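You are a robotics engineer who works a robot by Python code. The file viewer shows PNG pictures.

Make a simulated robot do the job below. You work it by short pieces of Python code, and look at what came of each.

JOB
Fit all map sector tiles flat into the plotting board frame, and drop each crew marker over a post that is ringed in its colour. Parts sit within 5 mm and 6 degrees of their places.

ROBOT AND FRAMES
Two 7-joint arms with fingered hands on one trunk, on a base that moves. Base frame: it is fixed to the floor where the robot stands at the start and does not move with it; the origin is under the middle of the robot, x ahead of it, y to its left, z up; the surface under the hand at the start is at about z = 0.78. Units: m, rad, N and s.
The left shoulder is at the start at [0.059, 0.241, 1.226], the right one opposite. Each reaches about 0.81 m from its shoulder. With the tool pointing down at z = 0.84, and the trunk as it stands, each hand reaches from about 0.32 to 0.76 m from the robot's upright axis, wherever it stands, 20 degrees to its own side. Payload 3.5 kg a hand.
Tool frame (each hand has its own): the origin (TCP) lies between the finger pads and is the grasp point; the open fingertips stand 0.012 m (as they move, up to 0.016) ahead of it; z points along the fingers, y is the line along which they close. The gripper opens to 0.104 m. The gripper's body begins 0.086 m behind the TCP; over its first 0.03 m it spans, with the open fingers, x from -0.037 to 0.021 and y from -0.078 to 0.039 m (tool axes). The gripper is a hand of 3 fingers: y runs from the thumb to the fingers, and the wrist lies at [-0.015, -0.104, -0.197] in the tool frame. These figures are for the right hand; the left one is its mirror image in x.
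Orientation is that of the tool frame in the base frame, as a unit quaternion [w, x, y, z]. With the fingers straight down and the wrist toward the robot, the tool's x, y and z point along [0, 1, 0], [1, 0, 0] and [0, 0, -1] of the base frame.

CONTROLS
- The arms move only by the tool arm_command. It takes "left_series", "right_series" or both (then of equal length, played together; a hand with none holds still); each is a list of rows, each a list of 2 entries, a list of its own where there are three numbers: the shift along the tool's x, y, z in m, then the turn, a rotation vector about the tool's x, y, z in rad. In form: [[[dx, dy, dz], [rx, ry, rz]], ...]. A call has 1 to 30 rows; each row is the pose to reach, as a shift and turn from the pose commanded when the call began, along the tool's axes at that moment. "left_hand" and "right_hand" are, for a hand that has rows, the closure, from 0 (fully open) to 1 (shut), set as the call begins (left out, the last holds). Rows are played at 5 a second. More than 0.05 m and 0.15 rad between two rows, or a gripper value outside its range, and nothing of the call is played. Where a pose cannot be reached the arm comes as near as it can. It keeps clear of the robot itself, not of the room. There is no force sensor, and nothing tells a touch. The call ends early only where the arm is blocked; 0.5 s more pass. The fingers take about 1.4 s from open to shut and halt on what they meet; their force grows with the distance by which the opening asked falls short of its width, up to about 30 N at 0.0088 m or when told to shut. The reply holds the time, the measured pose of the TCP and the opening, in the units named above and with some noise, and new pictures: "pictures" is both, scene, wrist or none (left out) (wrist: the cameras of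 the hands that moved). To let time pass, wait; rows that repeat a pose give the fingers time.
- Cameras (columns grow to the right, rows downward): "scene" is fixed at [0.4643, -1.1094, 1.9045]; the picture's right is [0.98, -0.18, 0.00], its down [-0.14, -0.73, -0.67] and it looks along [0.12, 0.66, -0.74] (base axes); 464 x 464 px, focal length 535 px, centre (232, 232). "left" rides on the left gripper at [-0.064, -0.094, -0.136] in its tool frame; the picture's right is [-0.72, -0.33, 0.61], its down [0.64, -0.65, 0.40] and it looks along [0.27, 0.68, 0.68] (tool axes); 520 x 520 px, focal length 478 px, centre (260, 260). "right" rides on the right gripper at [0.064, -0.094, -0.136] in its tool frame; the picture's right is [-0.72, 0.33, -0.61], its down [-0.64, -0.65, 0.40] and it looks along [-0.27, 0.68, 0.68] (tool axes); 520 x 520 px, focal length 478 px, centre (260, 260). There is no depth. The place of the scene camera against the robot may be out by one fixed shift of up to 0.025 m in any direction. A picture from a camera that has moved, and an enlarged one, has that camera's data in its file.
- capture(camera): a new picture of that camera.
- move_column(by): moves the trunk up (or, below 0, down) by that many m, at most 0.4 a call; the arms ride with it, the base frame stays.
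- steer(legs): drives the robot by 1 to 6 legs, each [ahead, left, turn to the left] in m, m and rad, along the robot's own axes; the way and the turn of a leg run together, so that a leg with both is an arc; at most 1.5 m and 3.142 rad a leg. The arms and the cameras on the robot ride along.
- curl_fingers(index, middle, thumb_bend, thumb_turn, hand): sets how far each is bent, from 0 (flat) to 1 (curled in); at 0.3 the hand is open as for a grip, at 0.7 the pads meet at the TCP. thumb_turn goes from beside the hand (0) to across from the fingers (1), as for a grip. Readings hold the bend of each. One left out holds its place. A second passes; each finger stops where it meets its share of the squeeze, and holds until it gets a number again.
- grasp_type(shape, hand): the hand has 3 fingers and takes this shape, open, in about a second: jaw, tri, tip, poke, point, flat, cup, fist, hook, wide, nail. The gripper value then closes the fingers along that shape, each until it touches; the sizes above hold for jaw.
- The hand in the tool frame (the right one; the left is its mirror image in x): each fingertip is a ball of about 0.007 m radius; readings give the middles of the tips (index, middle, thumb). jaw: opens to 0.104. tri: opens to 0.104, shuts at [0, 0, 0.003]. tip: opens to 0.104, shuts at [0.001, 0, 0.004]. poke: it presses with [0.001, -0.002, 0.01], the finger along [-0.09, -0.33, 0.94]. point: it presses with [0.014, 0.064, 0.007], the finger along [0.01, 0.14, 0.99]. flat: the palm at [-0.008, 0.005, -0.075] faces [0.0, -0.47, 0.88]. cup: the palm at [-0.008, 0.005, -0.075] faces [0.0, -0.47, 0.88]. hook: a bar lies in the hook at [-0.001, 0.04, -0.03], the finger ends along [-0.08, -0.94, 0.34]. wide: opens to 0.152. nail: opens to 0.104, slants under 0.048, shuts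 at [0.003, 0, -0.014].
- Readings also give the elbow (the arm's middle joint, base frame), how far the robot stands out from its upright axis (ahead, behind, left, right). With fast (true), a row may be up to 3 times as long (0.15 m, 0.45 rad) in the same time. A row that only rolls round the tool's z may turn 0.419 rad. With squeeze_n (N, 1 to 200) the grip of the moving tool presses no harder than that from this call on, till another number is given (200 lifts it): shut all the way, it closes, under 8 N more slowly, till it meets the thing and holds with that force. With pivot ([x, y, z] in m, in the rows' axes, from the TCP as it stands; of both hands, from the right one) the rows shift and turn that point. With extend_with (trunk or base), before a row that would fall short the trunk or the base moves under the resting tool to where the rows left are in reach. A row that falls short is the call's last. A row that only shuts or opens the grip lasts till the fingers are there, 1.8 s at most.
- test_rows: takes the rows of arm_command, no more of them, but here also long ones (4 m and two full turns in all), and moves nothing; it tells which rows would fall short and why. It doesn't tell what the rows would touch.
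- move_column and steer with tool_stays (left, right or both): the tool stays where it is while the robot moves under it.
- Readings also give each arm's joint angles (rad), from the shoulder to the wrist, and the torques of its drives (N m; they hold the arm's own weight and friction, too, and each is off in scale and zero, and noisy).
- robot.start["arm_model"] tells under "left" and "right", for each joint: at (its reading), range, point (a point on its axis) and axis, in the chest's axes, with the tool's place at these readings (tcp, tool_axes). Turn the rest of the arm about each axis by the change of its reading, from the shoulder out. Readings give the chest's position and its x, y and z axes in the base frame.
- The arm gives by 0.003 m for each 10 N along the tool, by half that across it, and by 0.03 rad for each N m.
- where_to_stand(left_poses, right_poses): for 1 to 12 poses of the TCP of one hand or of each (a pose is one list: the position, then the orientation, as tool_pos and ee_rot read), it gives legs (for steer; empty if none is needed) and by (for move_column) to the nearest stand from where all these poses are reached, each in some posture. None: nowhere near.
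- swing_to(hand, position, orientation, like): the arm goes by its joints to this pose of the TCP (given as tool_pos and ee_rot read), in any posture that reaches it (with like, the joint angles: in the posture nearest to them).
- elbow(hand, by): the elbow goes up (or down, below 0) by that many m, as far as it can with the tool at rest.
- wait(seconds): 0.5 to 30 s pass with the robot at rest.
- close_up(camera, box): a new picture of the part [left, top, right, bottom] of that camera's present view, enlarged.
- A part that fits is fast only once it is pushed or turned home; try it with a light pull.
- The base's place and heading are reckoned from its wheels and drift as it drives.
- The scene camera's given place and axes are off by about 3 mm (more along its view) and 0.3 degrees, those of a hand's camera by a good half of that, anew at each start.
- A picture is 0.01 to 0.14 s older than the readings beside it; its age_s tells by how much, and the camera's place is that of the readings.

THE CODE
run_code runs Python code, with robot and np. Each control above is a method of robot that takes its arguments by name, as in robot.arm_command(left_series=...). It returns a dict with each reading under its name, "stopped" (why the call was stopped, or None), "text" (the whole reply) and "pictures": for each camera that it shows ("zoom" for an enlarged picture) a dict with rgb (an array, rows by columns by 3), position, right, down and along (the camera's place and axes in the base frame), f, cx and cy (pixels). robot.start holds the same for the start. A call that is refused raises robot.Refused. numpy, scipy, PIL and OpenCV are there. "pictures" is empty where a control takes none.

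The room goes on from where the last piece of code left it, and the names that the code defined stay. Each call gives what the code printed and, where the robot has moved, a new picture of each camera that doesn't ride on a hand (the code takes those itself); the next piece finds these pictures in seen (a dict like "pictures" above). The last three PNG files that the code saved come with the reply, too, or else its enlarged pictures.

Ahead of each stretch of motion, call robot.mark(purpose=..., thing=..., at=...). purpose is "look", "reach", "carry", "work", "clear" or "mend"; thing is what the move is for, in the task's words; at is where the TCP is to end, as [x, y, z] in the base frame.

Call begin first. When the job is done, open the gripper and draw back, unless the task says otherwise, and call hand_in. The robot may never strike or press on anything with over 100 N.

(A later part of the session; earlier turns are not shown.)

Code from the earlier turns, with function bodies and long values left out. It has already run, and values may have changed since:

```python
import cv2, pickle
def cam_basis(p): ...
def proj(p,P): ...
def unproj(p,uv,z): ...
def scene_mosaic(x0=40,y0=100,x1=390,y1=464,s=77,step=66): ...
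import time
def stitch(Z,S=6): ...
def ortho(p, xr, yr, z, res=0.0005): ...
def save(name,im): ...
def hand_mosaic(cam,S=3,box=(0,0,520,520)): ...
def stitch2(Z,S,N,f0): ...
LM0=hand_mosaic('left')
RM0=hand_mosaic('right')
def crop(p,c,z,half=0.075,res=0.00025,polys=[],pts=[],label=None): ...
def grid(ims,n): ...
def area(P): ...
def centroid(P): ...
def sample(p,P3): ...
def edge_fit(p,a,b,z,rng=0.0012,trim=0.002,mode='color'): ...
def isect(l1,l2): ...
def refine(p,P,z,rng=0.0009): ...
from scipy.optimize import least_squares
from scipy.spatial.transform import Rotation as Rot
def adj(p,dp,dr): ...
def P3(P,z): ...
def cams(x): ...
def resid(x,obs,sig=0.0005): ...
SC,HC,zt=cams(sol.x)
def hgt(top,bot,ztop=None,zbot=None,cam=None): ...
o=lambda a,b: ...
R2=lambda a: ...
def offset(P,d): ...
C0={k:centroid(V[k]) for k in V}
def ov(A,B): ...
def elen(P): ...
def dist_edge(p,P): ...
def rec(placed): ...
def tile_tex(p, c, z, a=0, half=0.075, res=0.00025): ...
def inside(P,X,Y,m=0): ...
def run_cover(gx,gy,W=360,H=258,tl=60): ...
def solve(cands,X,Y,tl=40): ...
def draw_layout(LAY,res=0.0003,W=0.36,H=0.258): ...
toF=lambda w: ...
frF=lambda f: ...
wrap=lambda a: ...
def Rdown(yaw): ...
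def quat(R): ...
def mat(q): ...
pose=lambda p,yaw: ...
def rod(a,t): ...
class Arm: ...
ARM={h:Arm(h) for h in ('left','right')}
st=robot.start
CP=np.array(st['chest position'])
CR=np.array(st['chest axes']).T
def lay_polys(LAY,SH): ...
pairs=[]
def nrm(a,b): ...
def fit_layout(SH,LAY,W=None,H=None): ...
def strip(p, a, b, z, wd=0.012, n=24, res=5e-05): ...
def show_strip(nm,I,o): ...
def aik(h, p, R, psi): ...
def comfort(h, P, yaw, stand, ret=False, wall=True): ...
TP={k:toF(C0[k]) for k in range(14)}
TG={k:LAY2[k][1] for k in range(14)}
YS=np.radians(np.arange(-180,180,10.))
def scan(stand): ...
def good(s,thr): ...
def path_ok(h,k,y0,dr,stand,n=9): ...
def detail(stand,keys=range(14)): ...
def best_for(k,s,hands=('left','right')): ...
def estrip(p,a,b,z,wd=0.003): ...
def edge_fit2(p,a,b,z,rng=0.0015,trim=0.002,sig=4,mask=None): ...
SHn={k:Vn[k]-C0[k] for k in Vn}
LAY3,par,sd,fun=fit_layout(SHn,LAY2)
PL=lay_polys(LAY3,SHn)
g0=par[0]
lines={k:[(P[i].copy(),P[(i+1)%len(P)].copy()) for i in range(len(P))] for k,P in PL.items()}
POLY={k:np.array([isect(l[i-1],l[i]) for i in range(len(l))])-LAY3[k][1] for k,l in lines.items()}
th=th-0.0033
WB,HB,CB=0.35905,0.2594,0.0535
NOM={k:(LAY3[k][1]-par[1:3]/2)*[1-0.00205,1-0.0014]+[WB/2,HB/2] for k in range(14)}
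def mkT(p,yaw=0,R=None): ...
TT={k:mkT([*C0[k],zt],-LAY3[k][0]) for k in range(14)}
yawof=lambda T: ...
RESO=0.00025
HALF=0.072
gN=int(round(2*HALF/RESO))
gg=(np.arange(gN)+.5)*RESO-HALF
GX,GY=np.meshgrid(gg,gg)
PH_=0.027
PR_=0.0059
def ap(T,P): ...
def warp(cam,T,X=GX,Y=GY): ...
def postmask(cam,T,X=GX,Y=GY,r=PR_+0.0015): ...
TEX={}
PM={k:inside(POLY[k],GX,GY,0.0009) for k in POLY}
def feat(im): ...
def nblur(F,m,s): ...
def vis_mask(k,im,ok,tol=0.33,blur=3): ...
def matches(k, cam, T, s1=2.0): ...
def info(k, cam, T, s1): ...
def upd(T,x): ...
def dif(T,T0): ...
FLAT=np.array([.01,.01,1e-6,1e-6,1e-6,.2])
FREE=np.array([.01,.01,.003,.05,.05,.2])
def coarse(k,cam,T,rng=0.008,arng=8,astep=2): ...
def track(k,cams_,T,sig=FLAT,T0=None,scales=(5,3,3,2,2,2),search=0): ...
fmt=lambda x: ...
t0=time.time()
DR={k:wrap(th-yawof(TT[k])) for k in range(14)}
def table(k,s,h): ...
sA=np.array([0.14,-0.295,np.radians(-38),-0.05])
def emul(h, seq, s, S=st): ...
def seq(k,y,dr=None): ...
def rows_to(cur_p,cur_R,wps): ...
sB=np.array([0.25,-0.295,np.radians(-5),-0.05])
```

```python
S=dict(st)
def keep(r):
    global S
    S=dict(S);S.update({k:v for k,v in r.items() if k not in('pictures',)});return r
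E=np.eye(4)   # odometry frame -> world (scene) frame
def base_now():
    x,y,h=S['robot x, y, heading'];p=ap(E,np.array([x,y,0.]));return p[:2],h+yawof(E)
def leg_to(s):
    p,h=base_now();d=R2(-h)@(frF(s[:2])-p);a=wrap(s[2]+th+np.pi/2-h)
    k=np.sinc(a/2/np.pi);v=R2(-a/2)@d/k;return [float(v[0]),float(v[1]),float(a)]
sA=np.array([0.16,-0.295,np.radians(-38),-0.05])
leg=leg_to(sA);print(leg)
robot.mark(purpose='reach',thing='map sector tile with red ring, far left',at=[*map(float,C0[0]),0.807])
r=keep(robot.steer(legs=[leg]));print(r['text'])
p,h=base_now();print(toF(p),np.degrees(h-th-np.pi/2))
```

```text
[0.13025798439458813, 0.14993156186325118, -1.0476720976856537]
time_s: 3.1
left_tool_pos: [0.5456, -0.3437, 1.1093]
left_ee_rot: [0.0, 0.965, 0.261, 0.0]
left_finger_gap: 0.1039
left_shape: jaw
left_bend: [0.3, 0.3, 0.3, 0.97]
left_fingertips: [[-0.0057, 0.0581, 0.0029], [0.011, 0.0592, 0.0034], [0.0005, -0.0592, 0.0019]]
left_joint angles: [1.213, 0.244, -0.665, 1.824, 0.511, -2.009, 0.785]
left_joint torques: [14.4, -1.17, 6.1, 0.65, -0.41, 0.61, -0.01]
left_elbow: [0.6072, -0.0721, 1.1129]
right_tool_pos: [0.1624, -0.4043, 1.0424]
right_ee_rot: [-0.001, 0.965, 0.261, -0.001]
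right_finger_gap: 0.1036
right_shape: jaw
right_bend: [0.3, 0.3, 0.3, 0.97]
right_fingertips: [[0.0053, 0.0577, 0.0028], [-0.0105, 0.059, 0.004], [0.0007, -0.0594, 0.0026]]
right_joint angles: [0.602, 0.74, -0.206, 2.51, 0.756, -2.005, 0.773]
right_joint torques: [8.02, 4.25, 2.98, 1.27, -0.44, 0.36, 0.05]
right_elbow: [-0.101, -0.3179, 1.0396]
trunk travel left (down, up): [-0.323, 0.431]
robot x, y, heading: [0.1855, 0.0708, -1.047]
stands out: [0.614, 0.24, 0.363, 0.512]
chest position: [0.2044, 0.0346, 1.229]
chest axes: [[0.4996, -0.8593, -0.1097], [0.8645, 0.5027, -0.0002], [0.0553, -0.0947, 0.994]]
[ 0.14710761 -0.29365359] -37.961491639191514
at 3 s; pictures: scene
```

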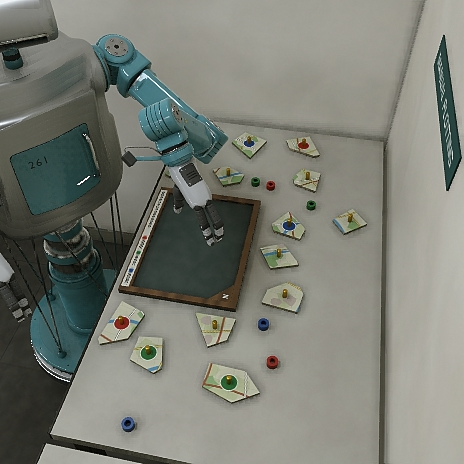

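```python
r=keep(robot.move_column(by=-0.05));print(S['chest position'],S['chest axes'],S['left_tool_pos'],S['right_tool_pos'],S['stopped'])
def mosaic(cam,boxes,Sx,N,f0):
    base=robot.capture(camera=cam)['pictures'][cam];Z=[]
    for b in boxes:
        z=dict(robot.close_up(camera=cam,box=[int(v) for v in b])['pictures']['zoom'])
        ref=base['rgb'][int(b[1]):int(b[3]),int(b[0]):int(b[2])].astype(np.float32).reshape(-1,3).mean(0)
        z['rgb']=z['rgb'].astype(np.float32)*(ref/z['rgb'].reshape(-1,3).mean(0));Z.append(z)
    q=stitch2(Z,Sx,N,f0);q['native']=base['rgb'];return q
def hand_pic(h):
    return mosaic(h,[(x,y,x+270,y+270) for x in (0,250) for y in (0,250)],2,520,477.5)
def scene_pic(pts,pad=4):
    uv=proj(SC,np.array(pts))/6;lo=np.maximum(uv.min(0)-pad,0).astype(int);hi=np.minimum(uv.max(0)+pad,464).astype(int)
    def sp(a,b):
        if b-a<=77: return [int(np.clip((a+b)//2-38,0,464-77))]
        n=int(np.ceil((b-a-77)/68))+1;return np.linspace(a,b-77,n).astype(int)
    q=mosaic('scene',[(x,y,x+77,y+77) for x in sp(lo[0],hi[0]) for y in sp(lo[1],hi[1])],6,464,534.9)
    q.update({k:SC[k] for k in ['position','right','down','along']});return q
def camT(c):
    U,_,Vt=np.linalg.svd(np.array([c['right'],c['down'],c['along']]).T);return mkT(c['position'],R=U@Vt)
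def setcam(c,T):
    q=dict(c);q['position']=T[:3,3].copy();q['right'],q['down'],q['along']=T[:3,:3].T.copy();return q
SCALE=1.0;HE={'left':np.zeros(6),'right':np.zeros(6)}
def o2w(T,E_=None,s=None):
    E_=E if E_ is None else E_;s=SCALE if s is None else s
    T=T.copy();c=np.array([0.6,-0.1,0.8]);T[:3,3]=c+(T[:3,3]-c)*s;return E_@T
def w2o(T):
    T=np.linalg.inv(E)@T;c=np.array([0.6,-0.1,0.8]);T[:3,3]=c+(T[:3,3]-c)/SCALE;return T
def heT(x): return mkT(x[:3],R=Rot.from_rotvec(x[3:]).as_matrix())
def cam_world(h,raw): return setcam(raw,o2w(camT(raw)@heT(HE[h])))
def skew(v): return np.array([[0,-v[2],v[1]],[v[2],0,-v[0]],[-v[1],v[0],0]])
def visible(cam,ks,fr=0.3):
    out=[]
    for k in ks:
        X,Y=GX[::8,::8],GY[::8,::8];im,ok=warp(cam,TT[k],X,Y);m=PM[k][::8,::8]
        if (TT[k][:3,3]-cam['position'])@cam['along']>0.05 and (ok&m&(im.mean(-1)>70)&((im[...,1].astype(int)-im[...,2])>8)).sum()>fr*m.sum(): out.append(k)
    return out
def reg_cam(cam,ks,search=0.008,sig=np.array([.003]*3+[.004]*3),verbose=True,scales=(4,2.5,2,2)):
    Tc0=camT(cam);Tc=Tc0.copy()
    if search:
        d=[]
        for k in ks:
            T,sc=coarse(k,cam,TT[k],search,arng=0)
            if sc>0.3: d.append(T[:3,3]-TT[k][:3,3])
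        if d: Tc[:3,3]-=np.median(d,0)
        if verbose: print('coarse',np.round(np.array(d)[:,:2]*1000,1).tolist() if d else None)
    for s1 in scales:
        c=setcam(cam,Tc);Hd=np.zeros((6,6));bs=-dif(Tc,Tc0)/sig**2;q={}
        for k in ks:
            r=info(k,c,TT[k],s1)
            if r is None or r[2]<(0.55 if s1>3 else 0.8): continue
            # limit each tile's weight by the error of its own pose
            Cm=np.diag(np.array([1e-4,1e-4,1e-4,1.5e-3,1.5e-3,1.5e-3])**2);Kk=np.linalg.inv(np.eye(6)+r[0]@Cm);Hk=Kk@r[0];bk=Kk@r[1]
            A=-np.eye(6);A[:3,3:]=skew(TT[k][:3,3]-Tc[:3,3])
            Hd+=A.T@Hk@A;bs+=A.T@bk;q[k]=(round(float(r[2]),2),round(float(r[3]),2))
        Tc=upd(Tc,np.linalg.solve(Hd+np.diag(1/sig**2),bs))
    if verbose: print('cam',fmt(dif(Tc,Tc0)),q)
    return setcam(cam,Tc),(Hd+Hd.T)/2
OBS=[];STAND=0;ES={0:np.zeros(3)};GL=np.zeros(4) # tilt x, tilt y, dz, log scale
def mkE(e,gl):
    c=np.array([0.6,-0.1,0.8]);R=rod([0,0,1],e[2]);G=Rot.from_rotvec([gl[0],gl[1],0]).as_matrix()@R
    return mkT(c+[e[0],e[1],gl[2]]-G@c,R=G)
def bundle(verbose=True):
    global E,SCALE,GL
    ids=sorted(ES)
    def un(x): return x[:4],{'left':x[4:10],'right':x[10:16]},{s:x[16+3*i:19+3*i] for i,s in enumerate(ids)}
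    Ws=[]
    for o in OBS:
        Cm=np.diag(np.array([5e-4]*3+[2e-3]*3)**2);Hh=np.linalg.inv(np.eye(6)+o['H']@Cm)@o['H'];w,U=np.linalg.eigh((Hh+Hh.T)/2);Ws.append((U*np.sqrt(w.clip(0))).T)
    def res(x):
        gl,he,es=un(x);r=[]
        for o,Wm in zip(OBS,Ws): r.append(Wm@dif(o2w(o['raw']@heT(he[o['h']]),mkE(es[o['s']],gl),np.exp(gl[3])),o['T']))
        r.append(gl/[.003,.003,.005,.006]);r.append(x[4:16]/np.array(([.0013]*3+[.0025]*3)*2));r.append(x[16:]/np.tile([.02,.02,.03],len(ids)))
        return np.concatenate(r)
    x0=np.r_[GL,HE['left'],HE['right'],np.concatenate([ES[s] for s in ids])]
    s=least_squares(res,x0,x_scale=0.001,loss='soft_l1');GL,he,es=un(s.x);HE.update(he);ES.update(es);E=mkE(ES[STAND],GL);SCALE=np.exp(GL[3])
    if verbose:
        sd=np.sqrt(np.diag(np.linalg.inv(s.jac.T@s.jac)))
        print('GL',np.round(GL*1000,1),'+-',np.round(sd[:4]*1000,1),'HE',{h:np.round(HE[h]*1000,1).tolist() for h in HE},'E',np.round(ES[STAND]*1000,1),'rms %.2f'%np.sqrt(np.mean(s.fun[:6*len(OBS)]**2)))
def observe(h,raw,ks,search=0.008,verbose=True,add=True):
    c=cam_world(h,raw);ks=visible(c,ks)
    if not ks: return c
    c,Hd=reg_cam(c,ks,search,verbose=verbose)
    if add and np.trace(Hd)>0: OBS.append(dict(h=h,s=STAND,raw=camT(raw),T=camT(c),H=Hd))
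    return c
t0=time.time()
observe('left',LM0,range(14));observe('right',RM0,range(14));bundle()
STAND=1;ES[1]=ES[0].copy()
raw=hand_pic('left');c=observe('left',raw,range(14),search=0.02);bundle();print(time.time()-t0)
save('a.png',raw['native'])
```

```text
[0.2099, 0.0215, 1.18] [[0.4968, -0.855, -0.1489], [0.8646, 0.5024, 0.0], [0.0748, -0.1288, 0.9888]] [0.5448, -0.3444, 1.0592] [0.1648, -0.4107, 0.9794] None
coarse [[2.6, -0.9], [2.8, -1.5], [2.1, 0.0], [1.7, 0.1], [1.0, 0.3], [2.1, -1.7]]
cam [-0.14 -0.65 -1.61  0.05  0.04  0.13] {1: (0.98, 0.79), 2: (0.97, 0.76), 3: (0.97, 0.58), 4: (0.98, 0.82), 6: (0.91, 0.67), 7: (0.99, 0.82)}
coarse [[2.6, -0.8], [1.9, -1.0], [1.6, -0.4], [2.3, -0.5], [1.4, -0.5], [1.4, -0.6]]
cam [-0.91 -0.02  0.22  0.05  0.07  0.03] {2: (0.96, 0.78), 7: (0.99, 0.82), 8: (0.99, 0.82), 9: (0.99, 0.42), 10: (0.99, 0.58), 11: (0.99, 0.31)}
GL [ 0.3  0.8 -0.5 -1. ] +- [1.8 1.9 2.1 4.4] HE {'left': [0.4, -0.1, 0.8, -0.6, -0.5, -0.3], 'right': [0.1, -0.1, -0.9, -0.2, -0.2, 0.4]} E [-1.  0.  1.] rms 0.14
coarse [[-1.8, -2.5], [-2.6, -2.1]]
cam [-0.38  2.81  2.23  0.   -0.1   0.26] {10: (0.98, 0.88), 11: (0.98, 0.9)}
GL [-1.4  0.5  0.2 -1.9] +- [1.6 1.8 2.1 4.5] HE {'left': [0.1, -0.3, 0.5, -1.1, -1.5, 0.5], 'right': [-0.1, 0.1, -0.7, 0.1, -1.1, 1.0]} E [-2.4  3.4  5.1] rms 0.43
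24.788459300994873
at 4 s; pictures: scene, a.png
```

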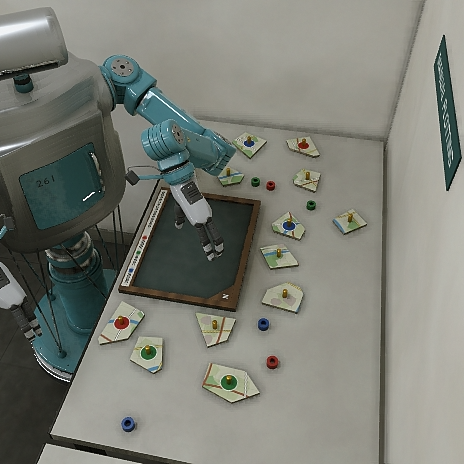

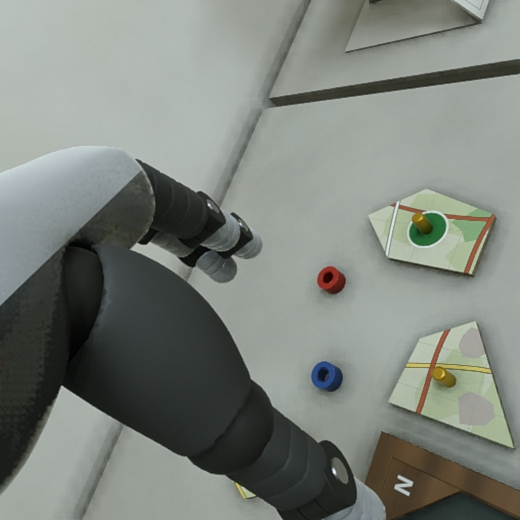

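```python
def sync_chest():
    global CP,CR
    x,y,h=S['robot x, y, heading'];Rz=rod([0,0,1],-h);CP=Rz@(np.array(S['chest position'])-[x,y,0]);CR=Rz@np.array(S['chest axes']).T
    U,_,Vt=np.linalg.svd(CR);CR=U@Vt
def stand_now():
    p,h=base_now();return np.r_[toF(p),wrap(h-th-np.pi/2),0]
def toolO(h): return mkT(S[h+'_tool_pos'],R=mat(S[h+'_ee_rot']))
def toolW(h): return o2w(toolO(h))
def hyaw(T): return np.arctan2(T[1,1]+T[0,0]*-1,T[0,1]+T[1,0])  # world direction of the tool's y
def fy(deg): return np.radians(deg)+th+np.pi/2   # frame yaw (from +v) -> world yaw
YAW={}
def cur_yaw(h):
    y=hyaw(toolW(h));b=base_now()[1]+(-0.5 if h=='left' else 0.5)
    ref=YAW.get(h,b);return ref+wrap(y-ref)
def curve(vias,rad,vmax=0.043,wmax=0.135,end=0.35,start=0.5):
    # vias: rows of x,y,z,yaw ; rounded corners, eased ends
    Vv=np.array(vias,float);pts=[Vv[0]]
    for i in range(1,len(Vv)-1):
        a,b,c=Vv[i-1:i+2];la=np.linalg.norm((a-b)[:3])+1e-9;lc=np.linalg.norm((c-b)[:3])+1e-9;r=rad[i-1] if np.ndim(rad) else rad
        p=b+(a-b)*min(0.5,r/la);q=b+(c-b)*min(0.5,r/lc)
        pts+=[(1-t)**2*p+2*t*(1-t)*b+t*t*q for t in np.linspace(0,1,12)]
    pts=np.array(pts+[Vv[-1]]);d=np.diff(pts,axis=0);ds=np.maximum(np.linalg.norm(d[:,:3],axis=1)/vmax,abs(d[:,3])/wmax);s=np.r_[0,np.cumsum(ds+1e-9)]
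    L=s[-1]
    for n in range(1,200):
        i=np.arange(n);w=np.minimum(1,np.minimum(start+0.4*i,end*1.7**i[::-1]))
        if w.sum()>=L: break
    t=np.cumsum(w)*L/w.sum();return np.stack([np.interp(t,s,pts[:,j]) for j in range(4)],1)
def play(h,Ts,grip=None,squeeze=None,test=False):
    # Ts: world tool poses
    T0=toolO(h);To=[w2o(T) for T in Ts];r=None
    n=len(To);m=int(np.ceil(n/30));chunks=[To[i*n//m:(i+1)*n//m] for i in range(m)]
    if test:
        idx=np.unique(np.linspace(0,n-1,min(n,30)).round().astype(int))
        t=robot.test_rows(**{h+'_series':rows_to(T0[:3,3],T0[:3,:3],[(To[i][:3,3],To[i][:3,:3]) for i in idx])})['text'].split('\n')[0]
        if 'every row' not in t: raise Exception(t)
    for ch in chunks:
        kw={h+'_series':rows_to(T0[:3,3],T0[:3,:3],[(T[:3,3],T[:3,:3]) for T in ch])}
        if grip is not None: kw[h+'_hand']=grip
        if squeeze is not None: kw['squeeze_n']=squeeze
        r=keep(robot.arm_command(**kw));T0=ch[-1];grip=None;squeeze=None
        if r['stopped']: print('STOPPED',r['stopped']);raise Exception(r['text'])
    e=dif(toolO(h),To[-1])
    if np.linalg.norm(e[:3])>0.004 or np.linalg.norm(e[3:])>0.03: print(r['text'])
    print('t %.1f rows %d err'%(S['time_s'],n),fmt(e),'gap',S[h+'_finger_gap'],'q',S[h+'_joint angles'],'elbow',np.round(np.r_[toF(ap(E,np.array(S[h+'_elbow']))),S[h+'_elbow'][2]],3))
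    return r
def go(h,vias,rad=0.04,grip=None,test=True,tilt=None,**kw):
    T=toolW(h);y0=cur_yaw(h);C=curve([np.r_[T[:3,3],y0]]+[np.array(v,float) for v in vias],rad,**kw)
    # blend away the present tilt; end with the given tilt (tool axes)
    t0=Rot.from_matrix(Rdown(y0).T@T[:3,:3]).as_rotvec();t1=np.zeros(3) if tilt is None else tilt
    Ts=[mkT(c[:3],R=Rdown(c[3])@Rot.from_rotvec(t0+(t1-t0)*(i+1)/len(C)).as_matrix()) for i,c in enumerate(C)]
    r=play(h,Ts,grip,test=test);YAW[h]=C[-1,3];return r
POST={'left':np.array([0.0025,0.001,0]),'right':np.array([-0.0025,0.001,0])}
GZ=0.020
def grasp_xyz(h,k,yaw): return TT[k][:3,3]+[0,0,GZ]-Rdown(yaw)@POST[h]
sync_chest();print(CP,stand_now())
for k in (0,9,2): table(k,stand_now(),'left')
h='left';k=0;y=fy(30);g=grasp_xyz(h,k,y)
robot.mark(purpose='reach',thing='map sector tile with red ring, far left',at=[float(v) for v in g])
print(np.degrees(cur_yaw(h)),np.degrees(y))
go(h,[np.r_[g[:2]+0.12*(toolW(h)[:2,3]-g[:2]),0.92,y-0.1],np.r_[g+[0,0,0.05],y]],rad=0.08,grip=0.6)
raw=hand_pic(h);c=observe(h,raw,range(14),search=0.012);bundle();save('a.png',raw['rgb'])
```

```text
[ 0.05484434 -0.00361642  1.18      ] [ 0.14835611 -0.29697735 -0.65746358  0.        ]
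0 left -25 [(10, 0.13), (20, 0.17), (30, 0.15), (40, 0.16), (50, 0.2), (60, 0.18), (70, 0.09)]
9 left -173 [(-90, 0.28), (-80, 0.28), (-70, 0.33), (-60, 0.39), (-50, 0.4), (-40, 0.43), (-30, 0.43), (-20, 0.51), (-10, 0.59), (0, 0.66), (10, 0.6), (20, 0.56), (30, 0.51), (40, 0.41)]
2 left -219 [(-20, 0.23), (-10, 0.29), (0, 0.33), (10, 0.31), (20, 0.39), (30, 0.36), (40, 0.21)]
-59.43939497113001 7.972810488994333
t 8.8 rows 20 err [ 1.96  0.87  2.21  0.23  0.21 -0.06] gap 0.0394 q [0.913, 1.883, -1.532, 1.421, 1.187, -0.473, 1.218] elbow [-0.26   0.055  1.224]
coarse None
cam [0. 0. 0. 0. 0. 0.] {}
GL [-1.4  0.5  0.2 -1.9] +- [1.6 1.8 2.1 4.5] HE {'left': [0.1, -0.3, 0.5, -1.1, -1.5, 0.5], 'right': [-0.1, 0.1, -0.7, 0.1, -1.1, 1.0]} E [-2.4  3.4  5.1] rms 0.43
at 9 s; pictures: scene, a.png
```

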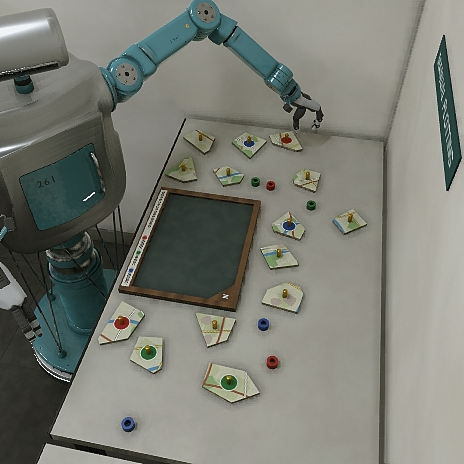

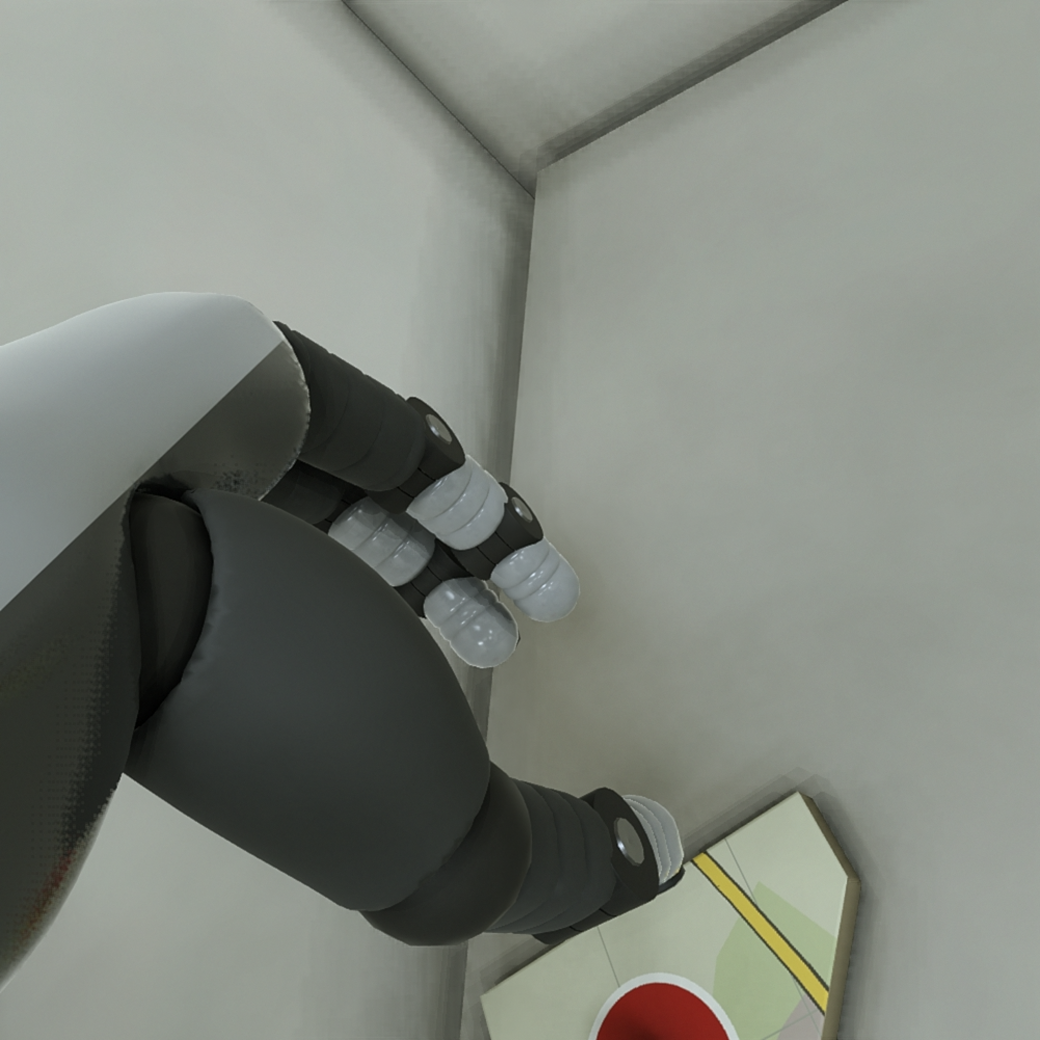

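```python
print(S['text'])
def all_scene(): return scene_pic([[*frF([u,v]),zt] for u,v in [(-.38,-.04),(-.38,.45),(0,.62),(.66,.4),(.75,.08),(.55,-.05)]])
S1=all_scene()
T,sc=coarse(0,S1,upd(TT[0],np.r_[R2(th)@[0,-0.045],0,0,0,0]),rng=0.025,arng=40,astep=3);print(sc)
T,sd,q=track(0,[S1],T);print(0,fmt(dif(T,TT[0])),q,toF(T[:3,3]));T0new=T
for k in range(1,14):
    T,sd,q=track(k,[S1],TT[k],search=0.004,scales=(3,2,2));print(k,fmt(dif(T,TT[k])),q)
save('a.png',np.hstack([ortho(c,(0.7,1.1),(0.0,0.42),zt,0.0007) for c in (SC,S1)]))
```

```text
time_s: 8.8
left_tool_pos: [0.9824, 0.2396, 0.8616]
left_ee_rot: [-0.003, 0.659, 0.753, 0.001]
left_finger_gap: 0.0394
left_shape: jaw
left_bend: [0.54, 0.54, 0.55, 1.0]
left_fingertips: [[-0.0056, 0.027, 0.0044], [0.0109, 0.0278, 0.0035], [0.0003, -0.0288, 0.0035]]
left_joint angles: [0.913, 1.883, -1.532, 1.421, 1.187, -0.473, 1.218]
left_joint torques: [1.78, 10.24, 6.74, -3.6, -0.36, 0.22, 0.02]
left_elbow: [0.6656, 0.3135, 1.2239]
right_tool_pos: [0.1647, -0.4109, 0.979]
right_ee_rot: [-0.018, 0.965, 0.26, -0.004]
right_finger_gap: 0.1036
right_shape: jaw
right_bend: [0.3, 0.3, 0.3, 0.97]
right_fingertips: [[0.0053, 0.0577, 0.0028], [-0.0105, 0.059, 0.004], [0.0007, -0.0594, 0.0026]]
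right_joint angles: [0.635, 0.813, -0.255, 2.51, 0.803, -1.953, 0.836]
right_joint torques: [7.93, 4.34, 3.62, 1.4, -0.42, 0.38, 0.03]
right_elbow: [-0.1105, -0.3301, 0.9972]
left joints allow a turn about the tool's z of: [0.175, -1.571]
trunk travel left (down, up): [-0.273, 0.481]
robot x, y, heading: [0.1857, 0.0707, -1.047]
stands out: [0.482, 0.24, 0.844, 0.528]
chest position: [0.212, 0.0205, 1.1785]
chest axes: [[0.4968, -0.8548, -0.1503], [0.8646, 0.5025, 0.0001], [0.0754, -0.13, 0.9886]]
0.901951
0 [-48.89  38.28  -0.    -0.    -0.     2.51] [(0.99, 0.88)] [-0.3291147   0.31402805]
1 [ 0.02 -0.04 -0.    0.   -0.    0.  ] [(0.99, 0.88)]
2 [ 0.   -0.03 -0.    0.    0.    0.01] [(0.99, 0.88)]
3 [ 0.04 -0.04 -0.   -0.    0.    0.  ] [(0.98, 0.91)]
4 [ 0.04 -0.06  0.   -0.    0.   -0.01] [(0.99, 0.87)]
5 [ 0.01 -0.04 -0.   -0.    0.    0.01] [(0.99, 0.9)]
6 [-0.01 -0.07 -0.   -0.    0.    0.01] [(0.97, 0.9)]
7 [ 0.03 -0.05 -0.   -0.   -0.    0.01] [(1.0, 0.89)]
8 [ 0.03 -0.04 -0.   -0.    0.   -0.01] [(0.99, 0.9)]
9 [ 0.03 -0.04  0.   -0.   -0.   -0.  ] [(0.99, 0.92)]
10 [ 0.03 -0.07  0.    0.    0.    0.  ] [(1.0, 0.92)]
11 [ 0.04 -0.05  0.    0.    0.    0.  ] [(1.0, 0.95)]
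12 [ 0.01 -0.07 -0.   -0.   -0.   -0.  ] [(1.0, 0.92)]
13 [ 0.01 -0.06  0.    0.   -0.    0.  ] [(1.0, 0.93)]
at 9 s; pictures: a.png
```

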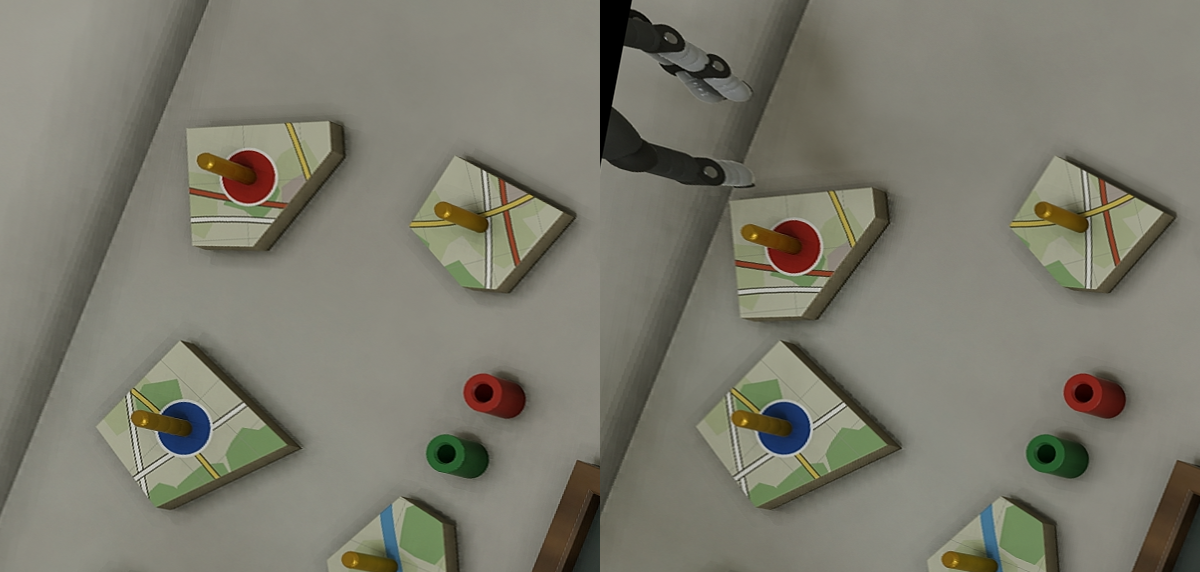

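```python
TT[0]=T0new;TP[0]=toF(TT[0][:3,3]);DR[0]=wrap(th-yawof(TT[0]))
c=cam_world(h,raw);c,Hd=reg_cam(c,[0],0.012);OBS.append(dict(h=h,s=STAND,raw=camT(raw),T=camT(c),H=Hd));bundle()
table(0,stand_now(),'left')
T=toolW(h);print(T[:3,3])
# fingertips seen by the scene camera against the readings
im=S1['rgb'].copy();tips=ap(T,np.array(S['left_fingertips']));uv=proj(SC,tips)
for u,t in zip(uv,tips): cv2.circle(im,tuple(np.round(u*16).astype(int)),int(16*0.007*SC['f']/((t-SC['position'])@SC['along'])),(255,0,255),1,cv2.LINE_AA,4)
c_=uv.mean(0).astype(int);a=cv2.resize(im[c_[1]-60:c_[1]+60,c_[0]-90:c_[0]+90],None,fx=4,fy=4,interpolation=cv2.INTER_CUBIC)
im=raw['rgb'].copy();cw=cam_world(h,raw);uv=proj(cw,tips)
for u,t in zip(uv,tips): cv2.circle(im,tuple(np.round(u*16).astype(int)),int(16*0.007*cw['f']/((t-cw['position'])@cw['along'])),(255,0,255),1,cv2.LINE_AA,4)
save('a.png',np.hstack([a,im[470:950,380:760]]))
```

```text
coarse [[2.9, 1.0]]
cam [-2.61 -1.21  1.11 -0.04  0.07 -0.02] {0: (0.92, 0.42)}
GL [-1.4  0.6  1.6 -5.5] +- [1.4 1.5 1.4 2.4] HE {'left': [-0.3, -0.1, 0.6, -1.0, -1.5, 0.8], 'right': [-0.1, 0.5, -0.9, 0.1, -1.0, 1.1]} E [-3.7  2.3  5.7] rms 0.35
0 left -27 [(20, 0.13), (30, 0.1), (40, 0.11), (50, 0.14), (60, 0.2), (70, 0.12), (80, 0.06)]
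[0.97470056 0.24225746 0.86217772]
at 9 s; pictures: a.png
```

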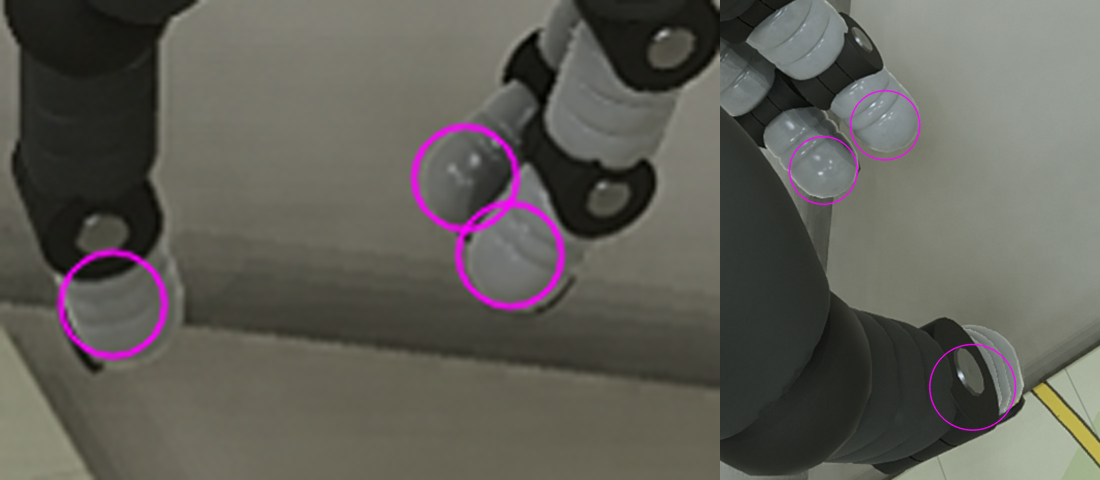

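```python
def target_T(k,d=np.zeros(3),z=0): return mkT([*frF(NOM[k]+d[:2]),zt+DZ+z],th+d[2])
DZ=0.007
def test_seq(h,vias):
    T=toolW(h);Vv=[np.r_[T[:3,3],cur_yaw(h)]]+[np.array(v,float) for v in vias];pts=[]
    for a,b in zip(Vv[:-1],Vv[1:]):
        n=max(1,int(np.ceil(abs(b[3]-a[3])/0.8)));pts+=[a+(b-a)*i/n for i in range(1,n+1)]
    T0=toolO(h);To=[w2o(mkT(p[:3],R=Rdown(p[3]))) for p in pts]
    return robot.test_rows(**{h+'_series':rows_to(T0[:3,3],T0[:3,:3],[(T[:3,3],T[:3,:3]) for T in To])})['text'].split('\n')[0]
def test_transfer(h,k,ydeg,dr=None,pre=[]):
    y=fy(ydeg);dr=DR[k] if dr is None else dr;g=grasp_xyz(h,k,y);p=target_T(k)[:3,3]+[0,0,GZ]
    return test_seq(h,pre+[[*g[:2],0.86,y],[*g,y],[*g[:2],0.87,y],[*p[:2],0.87,y+dr],[*p,y+dr],[*p[:2],0.87,y+dr]])
print(test_transfer('left',0,35))
y=fy(35);g=grasp_xyz(h,0,y)
robot.mark(purpose='reach',thing='map sector tile with red ring, far left',at=[float(v) for v in g])
go(h,[np.r_[g[:2],0.855,y],np.r_[g,y]],rad=0.02)
raw=hand_pic(h);save('a.png',raw['rgb'])
c=observe(h,raw,[0],search=0.008);bundle()
print('post in tool',np.round(1000*ap(np.linalg.inv(toolW(h)),TT[0][:3,3]),1))
```

```text
every row is in reach
t 10.3 rows 5 err [-0.71 -0.8  -0.06 -0.13 -0.22 -0.06] gap 0.0394 q [1.056, 1.908, -1.864, 1.532, 0.721, -0.405, 1.768] elbow [-0.265  0.035  1.213]
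coarse [[-2.5, 2.0]]
cam [ 2.26 -2.11  0.22 -0.04 -0.   -0.04] {0: (0.96, 0.51)}
GL [-1.6  0.4  1.7 -5.5] +- [1.3 1.5 1.2 2.1] HE {'left': [-0.1, -0.2, 0.4, -1.6, -1.5, 0.6], 'right': [0.0, 0.7, -0.8, 0.1, -1.2, 1.0]} E [-3.1  2.1  4.8] rms 0.75
post in tool [ 3.9  0.9 19.9]
at 10 s; pictures: scene, a.png
```

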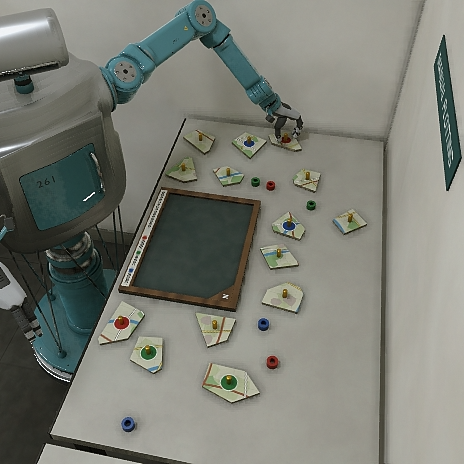

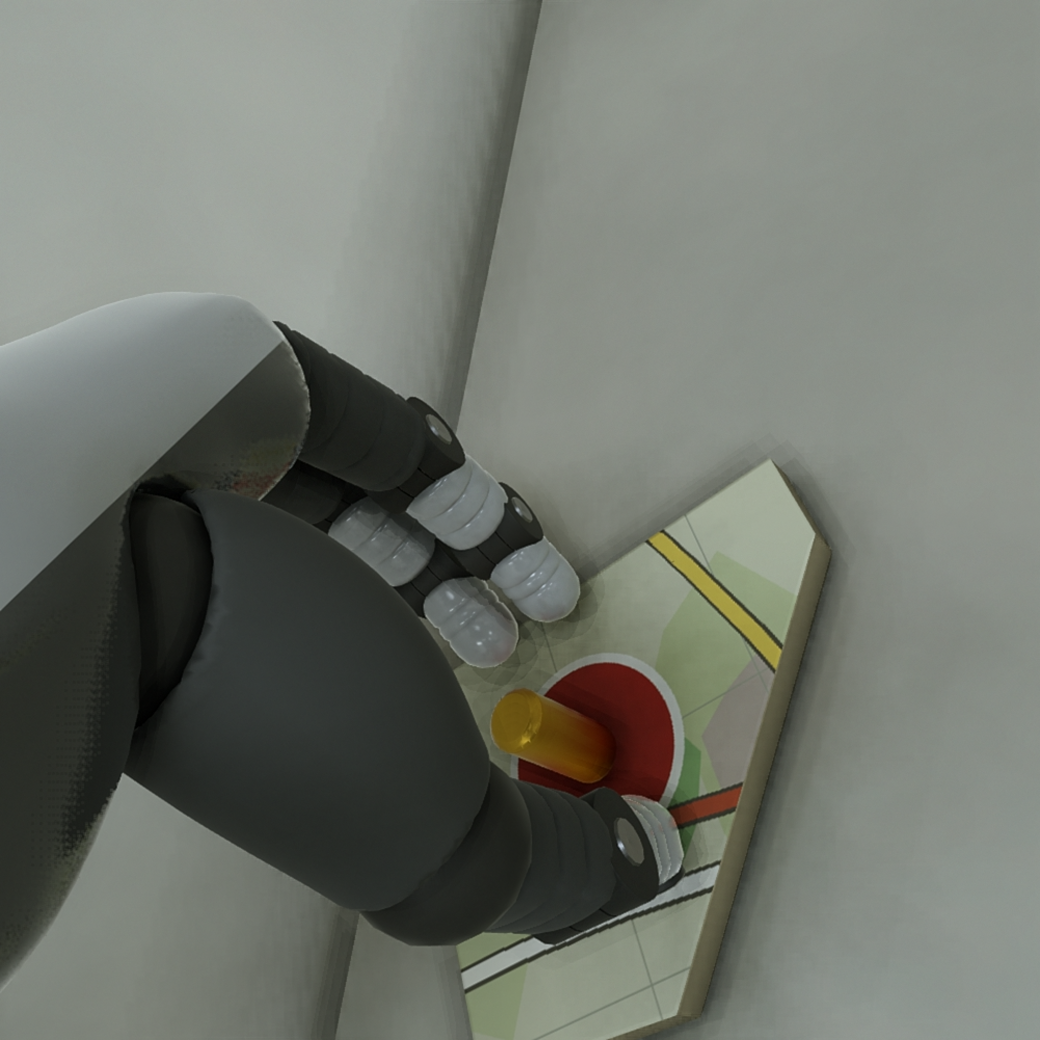

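```python
def around(T,r=0.06): return [T[:3,3]+[a,b,0] for a in(-r,r) for b in (-r,r)]
sp=scene_pic(around(TT[0]));T,sd,q=track(0,[sp],TT[0],search=0.005);print(fmt(dif(T,TT[0])),q)
def inhand(h,k,raw,G0,search=0.006,sig=FREE):
    # tile pose in the tool frame, from the hand camera alone
    Tt=toolW(h);c=cam_world(h,raw);T,sd,q=track(k,[c],Tt@G0,sig=sig,search=search)
    return np.linalg.inv(Tt)@T,sd,q
G,sd,q=inhand(h,0,raw,np.linalg.inv(toolW(h))@TT[0]);print(np.round(G[:3,3]*1000,1),np.round(G[:3,2],4),fmt(sd),q)
for i in range(3):
    p=robot.capture(camera='left');print(p['text'][:200],p['pictures']['left']['position'],p['pictures']['left']['along'])
print(raw['position'],raw['along'],ap(toolO(h),np.array([-0.064,-0.094,-0.136])))
```

```text
[-2.38  1.85  0.    0.    0.   -0.03] [(0.98, 0.6)]
[ 5.7 -0.1 20.1] [-0.0051  0.0016 -1.    ] [0.14 0.12 0.3  0.44 0.31 0.19] [(0.96, 0.51)]
taken [0.8545 0.1956 0.9438] [ 0.6128  0.4075 -0.677 ]
taken [0.8545 0.1956 0.9438] [ 0.6128  0.4075 -0.677 ]
taken [0.8545 0.1956 0.9438] [ 0.6128  0.4075 -0.677 ]
[0.8545 0.1956 0.9438] [ 0.6128  0.4075 -0.677 ] [0.85561743 0.19597611 0.94363642]
at 10 s; pictures: 148_zoom.png
```

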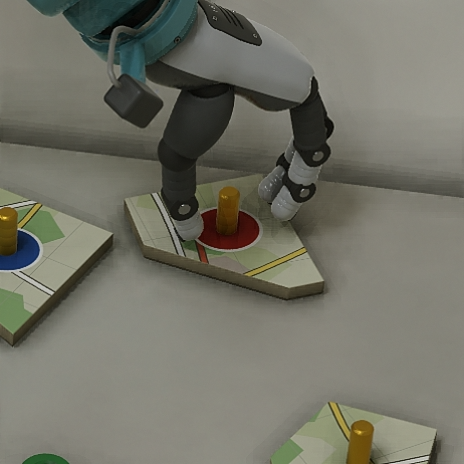

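```python
TT[0]=T;OBS.pop();c=observe(h,raw,[0],search=0.008);bundle()
G,sd,q=inhand(h,0,raw,np.linalg.inv(toolW(h))@TT[0]);print(np.round(G[:3,3]*1000,1))
def rel(h,rows,grip=None,squeeze=None):
    # rows: world-frame [dx,dy,dz,rx,ry,rz] about the TCP, from the commanded pose
    R=toolW(h)[:3,:3];kw={h+'_series':[[[float(v) for v in R.T@np.array(r[:3])/SCALE],[float(v) for v in R.T@np.array(r[3:])]] for r in rows]}
    if grip is not None: kw[h+'_hand']=grip
    if squeeze is not None: kw['squeeze_n']=squeeze
    T0=toolW(h);r=keep(robot.arm_command(**kw))
    print('t %.1f asked'%S['time_s'],fmt(np.array(rows[-1],float)),'moved',fmt(dif(toolW(h),T0)),'gap',S[h+'_finger_gap'],r['stopped'] or '')
    if r['stopped']: raise Exception(r['text'])
    return r
d=toolW(h)[:3,:3]@(G[:3,3]-POST[h]-[0,0,GZ]);d[2]=0
rel(h,[np.r_[d,0,0,0]]*4,grip=1.0,squeeze=12)
print(S['left_fingertips'],S['left_bend'])
raw=hand_pic(h);G,sd,q=inhand(h,0,raw,np.linalg.inv(toolW(h))@TT[0]);print(np.round(G[:3,3]*1000,1),np.round(G[:3,2],4),fmt(sd),q)
sp=scene_pic(around(TT[0]));T,sd,q=track(0,[sp],TT[0],search=0.005);print(fmt(dif(T,TT[0])),q)
u=proj(SC,TT[0][:3,3]).astype(int)
save('a.png',np.hstack([raw['rgb'][440:1040,300:900],cv2.resize(sp['rgb'][u[1]-180:u[1]+120,u[0]-150:u[0]+150],None,fx=2,fy=2)]))
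```

```text
coarse [[0.8, -0.7]]
cam [-0.86  0.33  0.25 -0.    0.03 -0.02] {0: (0.96, 0.51)}
GL [-1.4  0.6  1.8 -5.9] +- [1.3 1.5 1.3 2.1] HE {'left': [-0.4, -0.1, 0.6, -1.0, -1.4, 0.9], 'right': [-0.1, 0.6, -0.9, 0.0, -1.0, 1.1]} E [-3.7  2.2  5.5] rms 0.32
[ 6.   0.1 20.2]
t 11.6 asked [-1.66  3.22  0.    0.    0.    0.  ] moved [-1.8   2.48  0.99  0.    0.    0.  ] gap 0.0025 
[[-0.0064, 0.0054, 0.0041], [0.011, 0.01, 0.0041], [0.0, -0.0111, 0.0033]] [0.7, 0.67, 0.68, 1.0]
[ 4.6  2.5 21.4] [-0.0025  0.0031 -1.    ] [0.1  0.11 0.27 0.43 0.36 0.16] [(0.96, 0.59)]
[-0.    0.83  0.    0.    0.   -0.06] [(0.99, 0.58)]
at 12 s; pictures: scene, a.png
```

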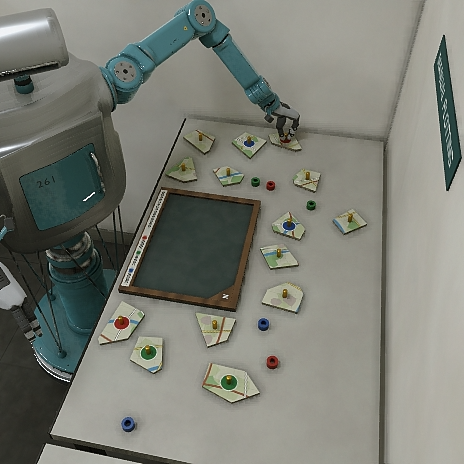

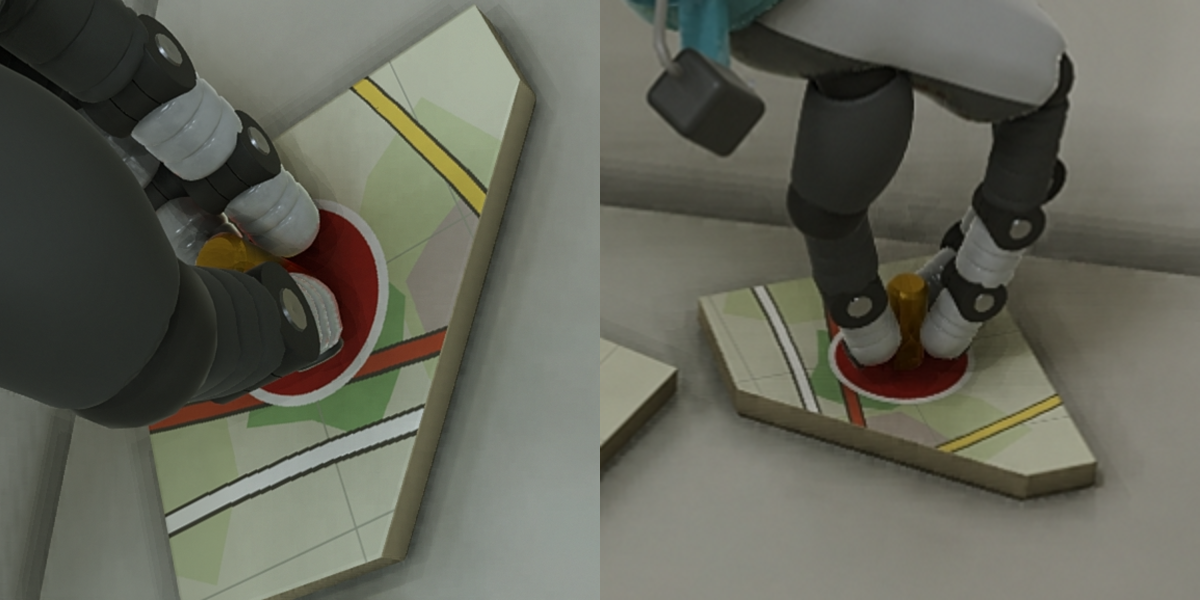

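```python
def carry(h,k,G,Ttile,dr,zc=0.872,mid=None):
    T=toolW(h);y0=cur_yaw(h);Tg=Ttile@np.linalg.inv(G);y1=y0+dr;y1+=wrap(hyaw(Tg)-y1)
    p=Ttile[:3,3]-Rdown(y1)@G[:3,3]
    v=[[*T[:2,3],zc,y0]]+([] if mid is None else [[*frF(mid[:2]),zc,y0+(y1-y0)*mid[2]]])+[[*p[:2],zc,y1],[*p,y1]]
    return go(h,v,rad=0.028 if mid is None else [0.028,0.2,0.028])
G0=G.copy();zpick=toolW(h)[2,3]
Th=target_T(0,np.array([0.003,-0.003,0]),0.014)
robot.mark(purpose='carry',thing='map sector tile with red ring, far left',at=[float(v) for v in target_T(0)[:3,3]+[0,0,GZ]])
carry(h,0,G,Th,DR[0])
raw=hand_pic(h);G,sd,q=inhand(h,0,raw,G0);print(np.round(G[:3,3]*1000,1),fmt(dif(G,G0)),fmt(sd),q)
Tt=toolW(h)@G;print('hand',fmt(dif(Tt,Th)))
sp=scene_pic(around(Th,0.08));T,sd,q=track(0,[sp],Tt,search=0.005);print('scene',fmt(dif(T,Th)),q)
save('a.png',raw['rgb'])
```

```text
t 14.6 rows 13 err [-2.14 -0.95 -2.59 -0.01 -0.06  0.14] gap 0.0027 q [0.997, 1.484, -1.517, 2.429, 0.37, -1.435, 2.005] elbow [-0.205  0.122  1.14 ]
[ 4.5  2.9 20.1] [-0.06  0.45 -1.28  3.52 -2.94 -8.7 ] [0.18 0.06 0.32 0.36 0.28 0.17] [(0.97, 0.6)]
hand [-1.69 -1.13 -1.29 -1.82  4.23  8.83]
scene [-2.06  1.3  -1.29 -1.82  4.23  8.79] [(0.98, 0.51)]
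at 15 s; pictures: scene, a.png
```

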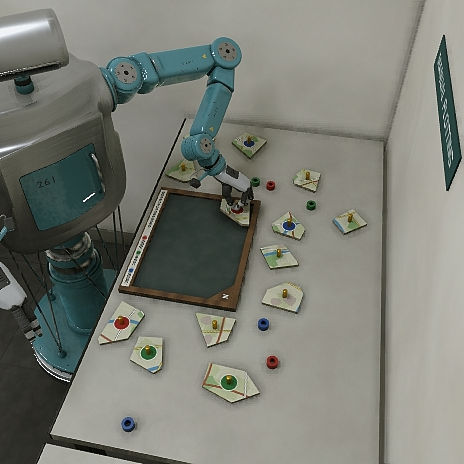

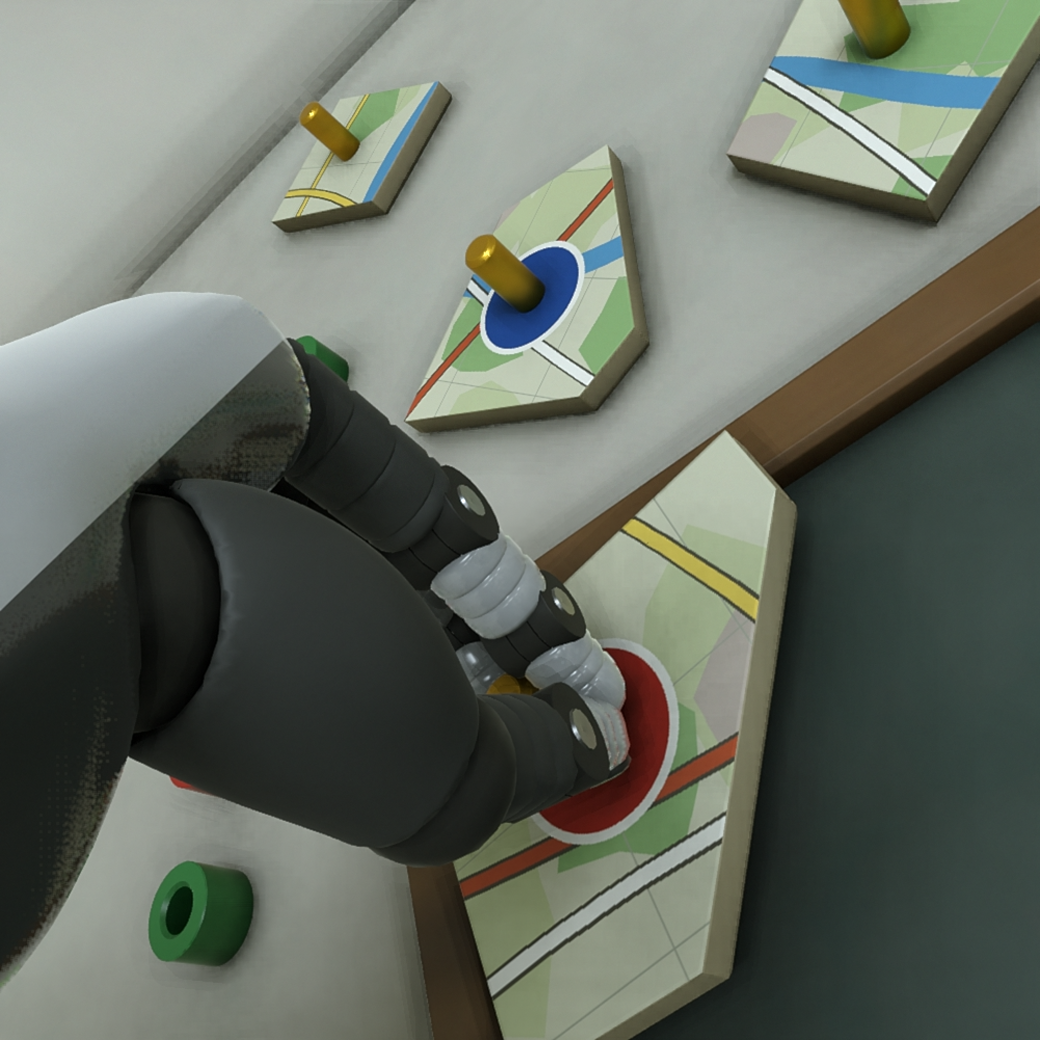

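```python
print(S['left_fingertips'],S['left_bend'])
c=observe(h,raw,range(1,14),search=0.006);bundle()
G,sd,q=inhand(h,0,raw,G,search=0);print(np.round(G[:3,3]*1000,1))
T,sd,q=track(0,[c,sp],toolW(h)@G,sig=FREE,search=0.004);print('both',fmt(dif(T,Th)),fmt(sd),q)
raw2=hand_pic(h);G2,sd,q=inhand(h,0,raw2,G,search=0);print('again',fmt(dif(G2,G)))
u=proj(SC,T[:3,3]).astype(int)
save('a.png',cv2.resize(sp['rgb'][u[1]-220:u[1]+140,u[0]-200:u[0]+200],None,fx=2,fy=2))
```

```text
[[-0.0056, -0.0005, 0.0025], [0.0116, 0.0109, 0.0042], [-0.0011, -0.0074, 0.0021]] [0.72, 0.67, 0.69, 1.0]
coarse [[-3.3, 0.6], [-1.7, 0.2], [-1.1, 1.3]]
cam [-0.51 -0.34  2.13  0.07  0.06  0.  ] {2: (0.93, 0.77), 7: (0.98, 0.81), 8: (0.98, 0.51)}
GL [-1.6  0.8  2.  -5.9] +- [1.2 1.5 1.2 1.8] HE {'left': [-0.4, -0.4, 0.5, -1.2, -1.5, 1.3], 'right': [-0.2, 0.7, -0.6, 0.1, -1.0, 1.3]} E [-3.9  2.1  5.8] rms 0.59
[ 4.4  3.1 19.9]
both [-2.55 -1.24  1.32 -1.88  4.22  8.83] [0.03 0.05 0.07 0.11 0.13 0.07] [(0.96, 0.6), (0.98, 0.51)]
again [ 0.02  0.01  0.   -0.05 -0.04  0.02]
at 15 s; pictures: a.png
```

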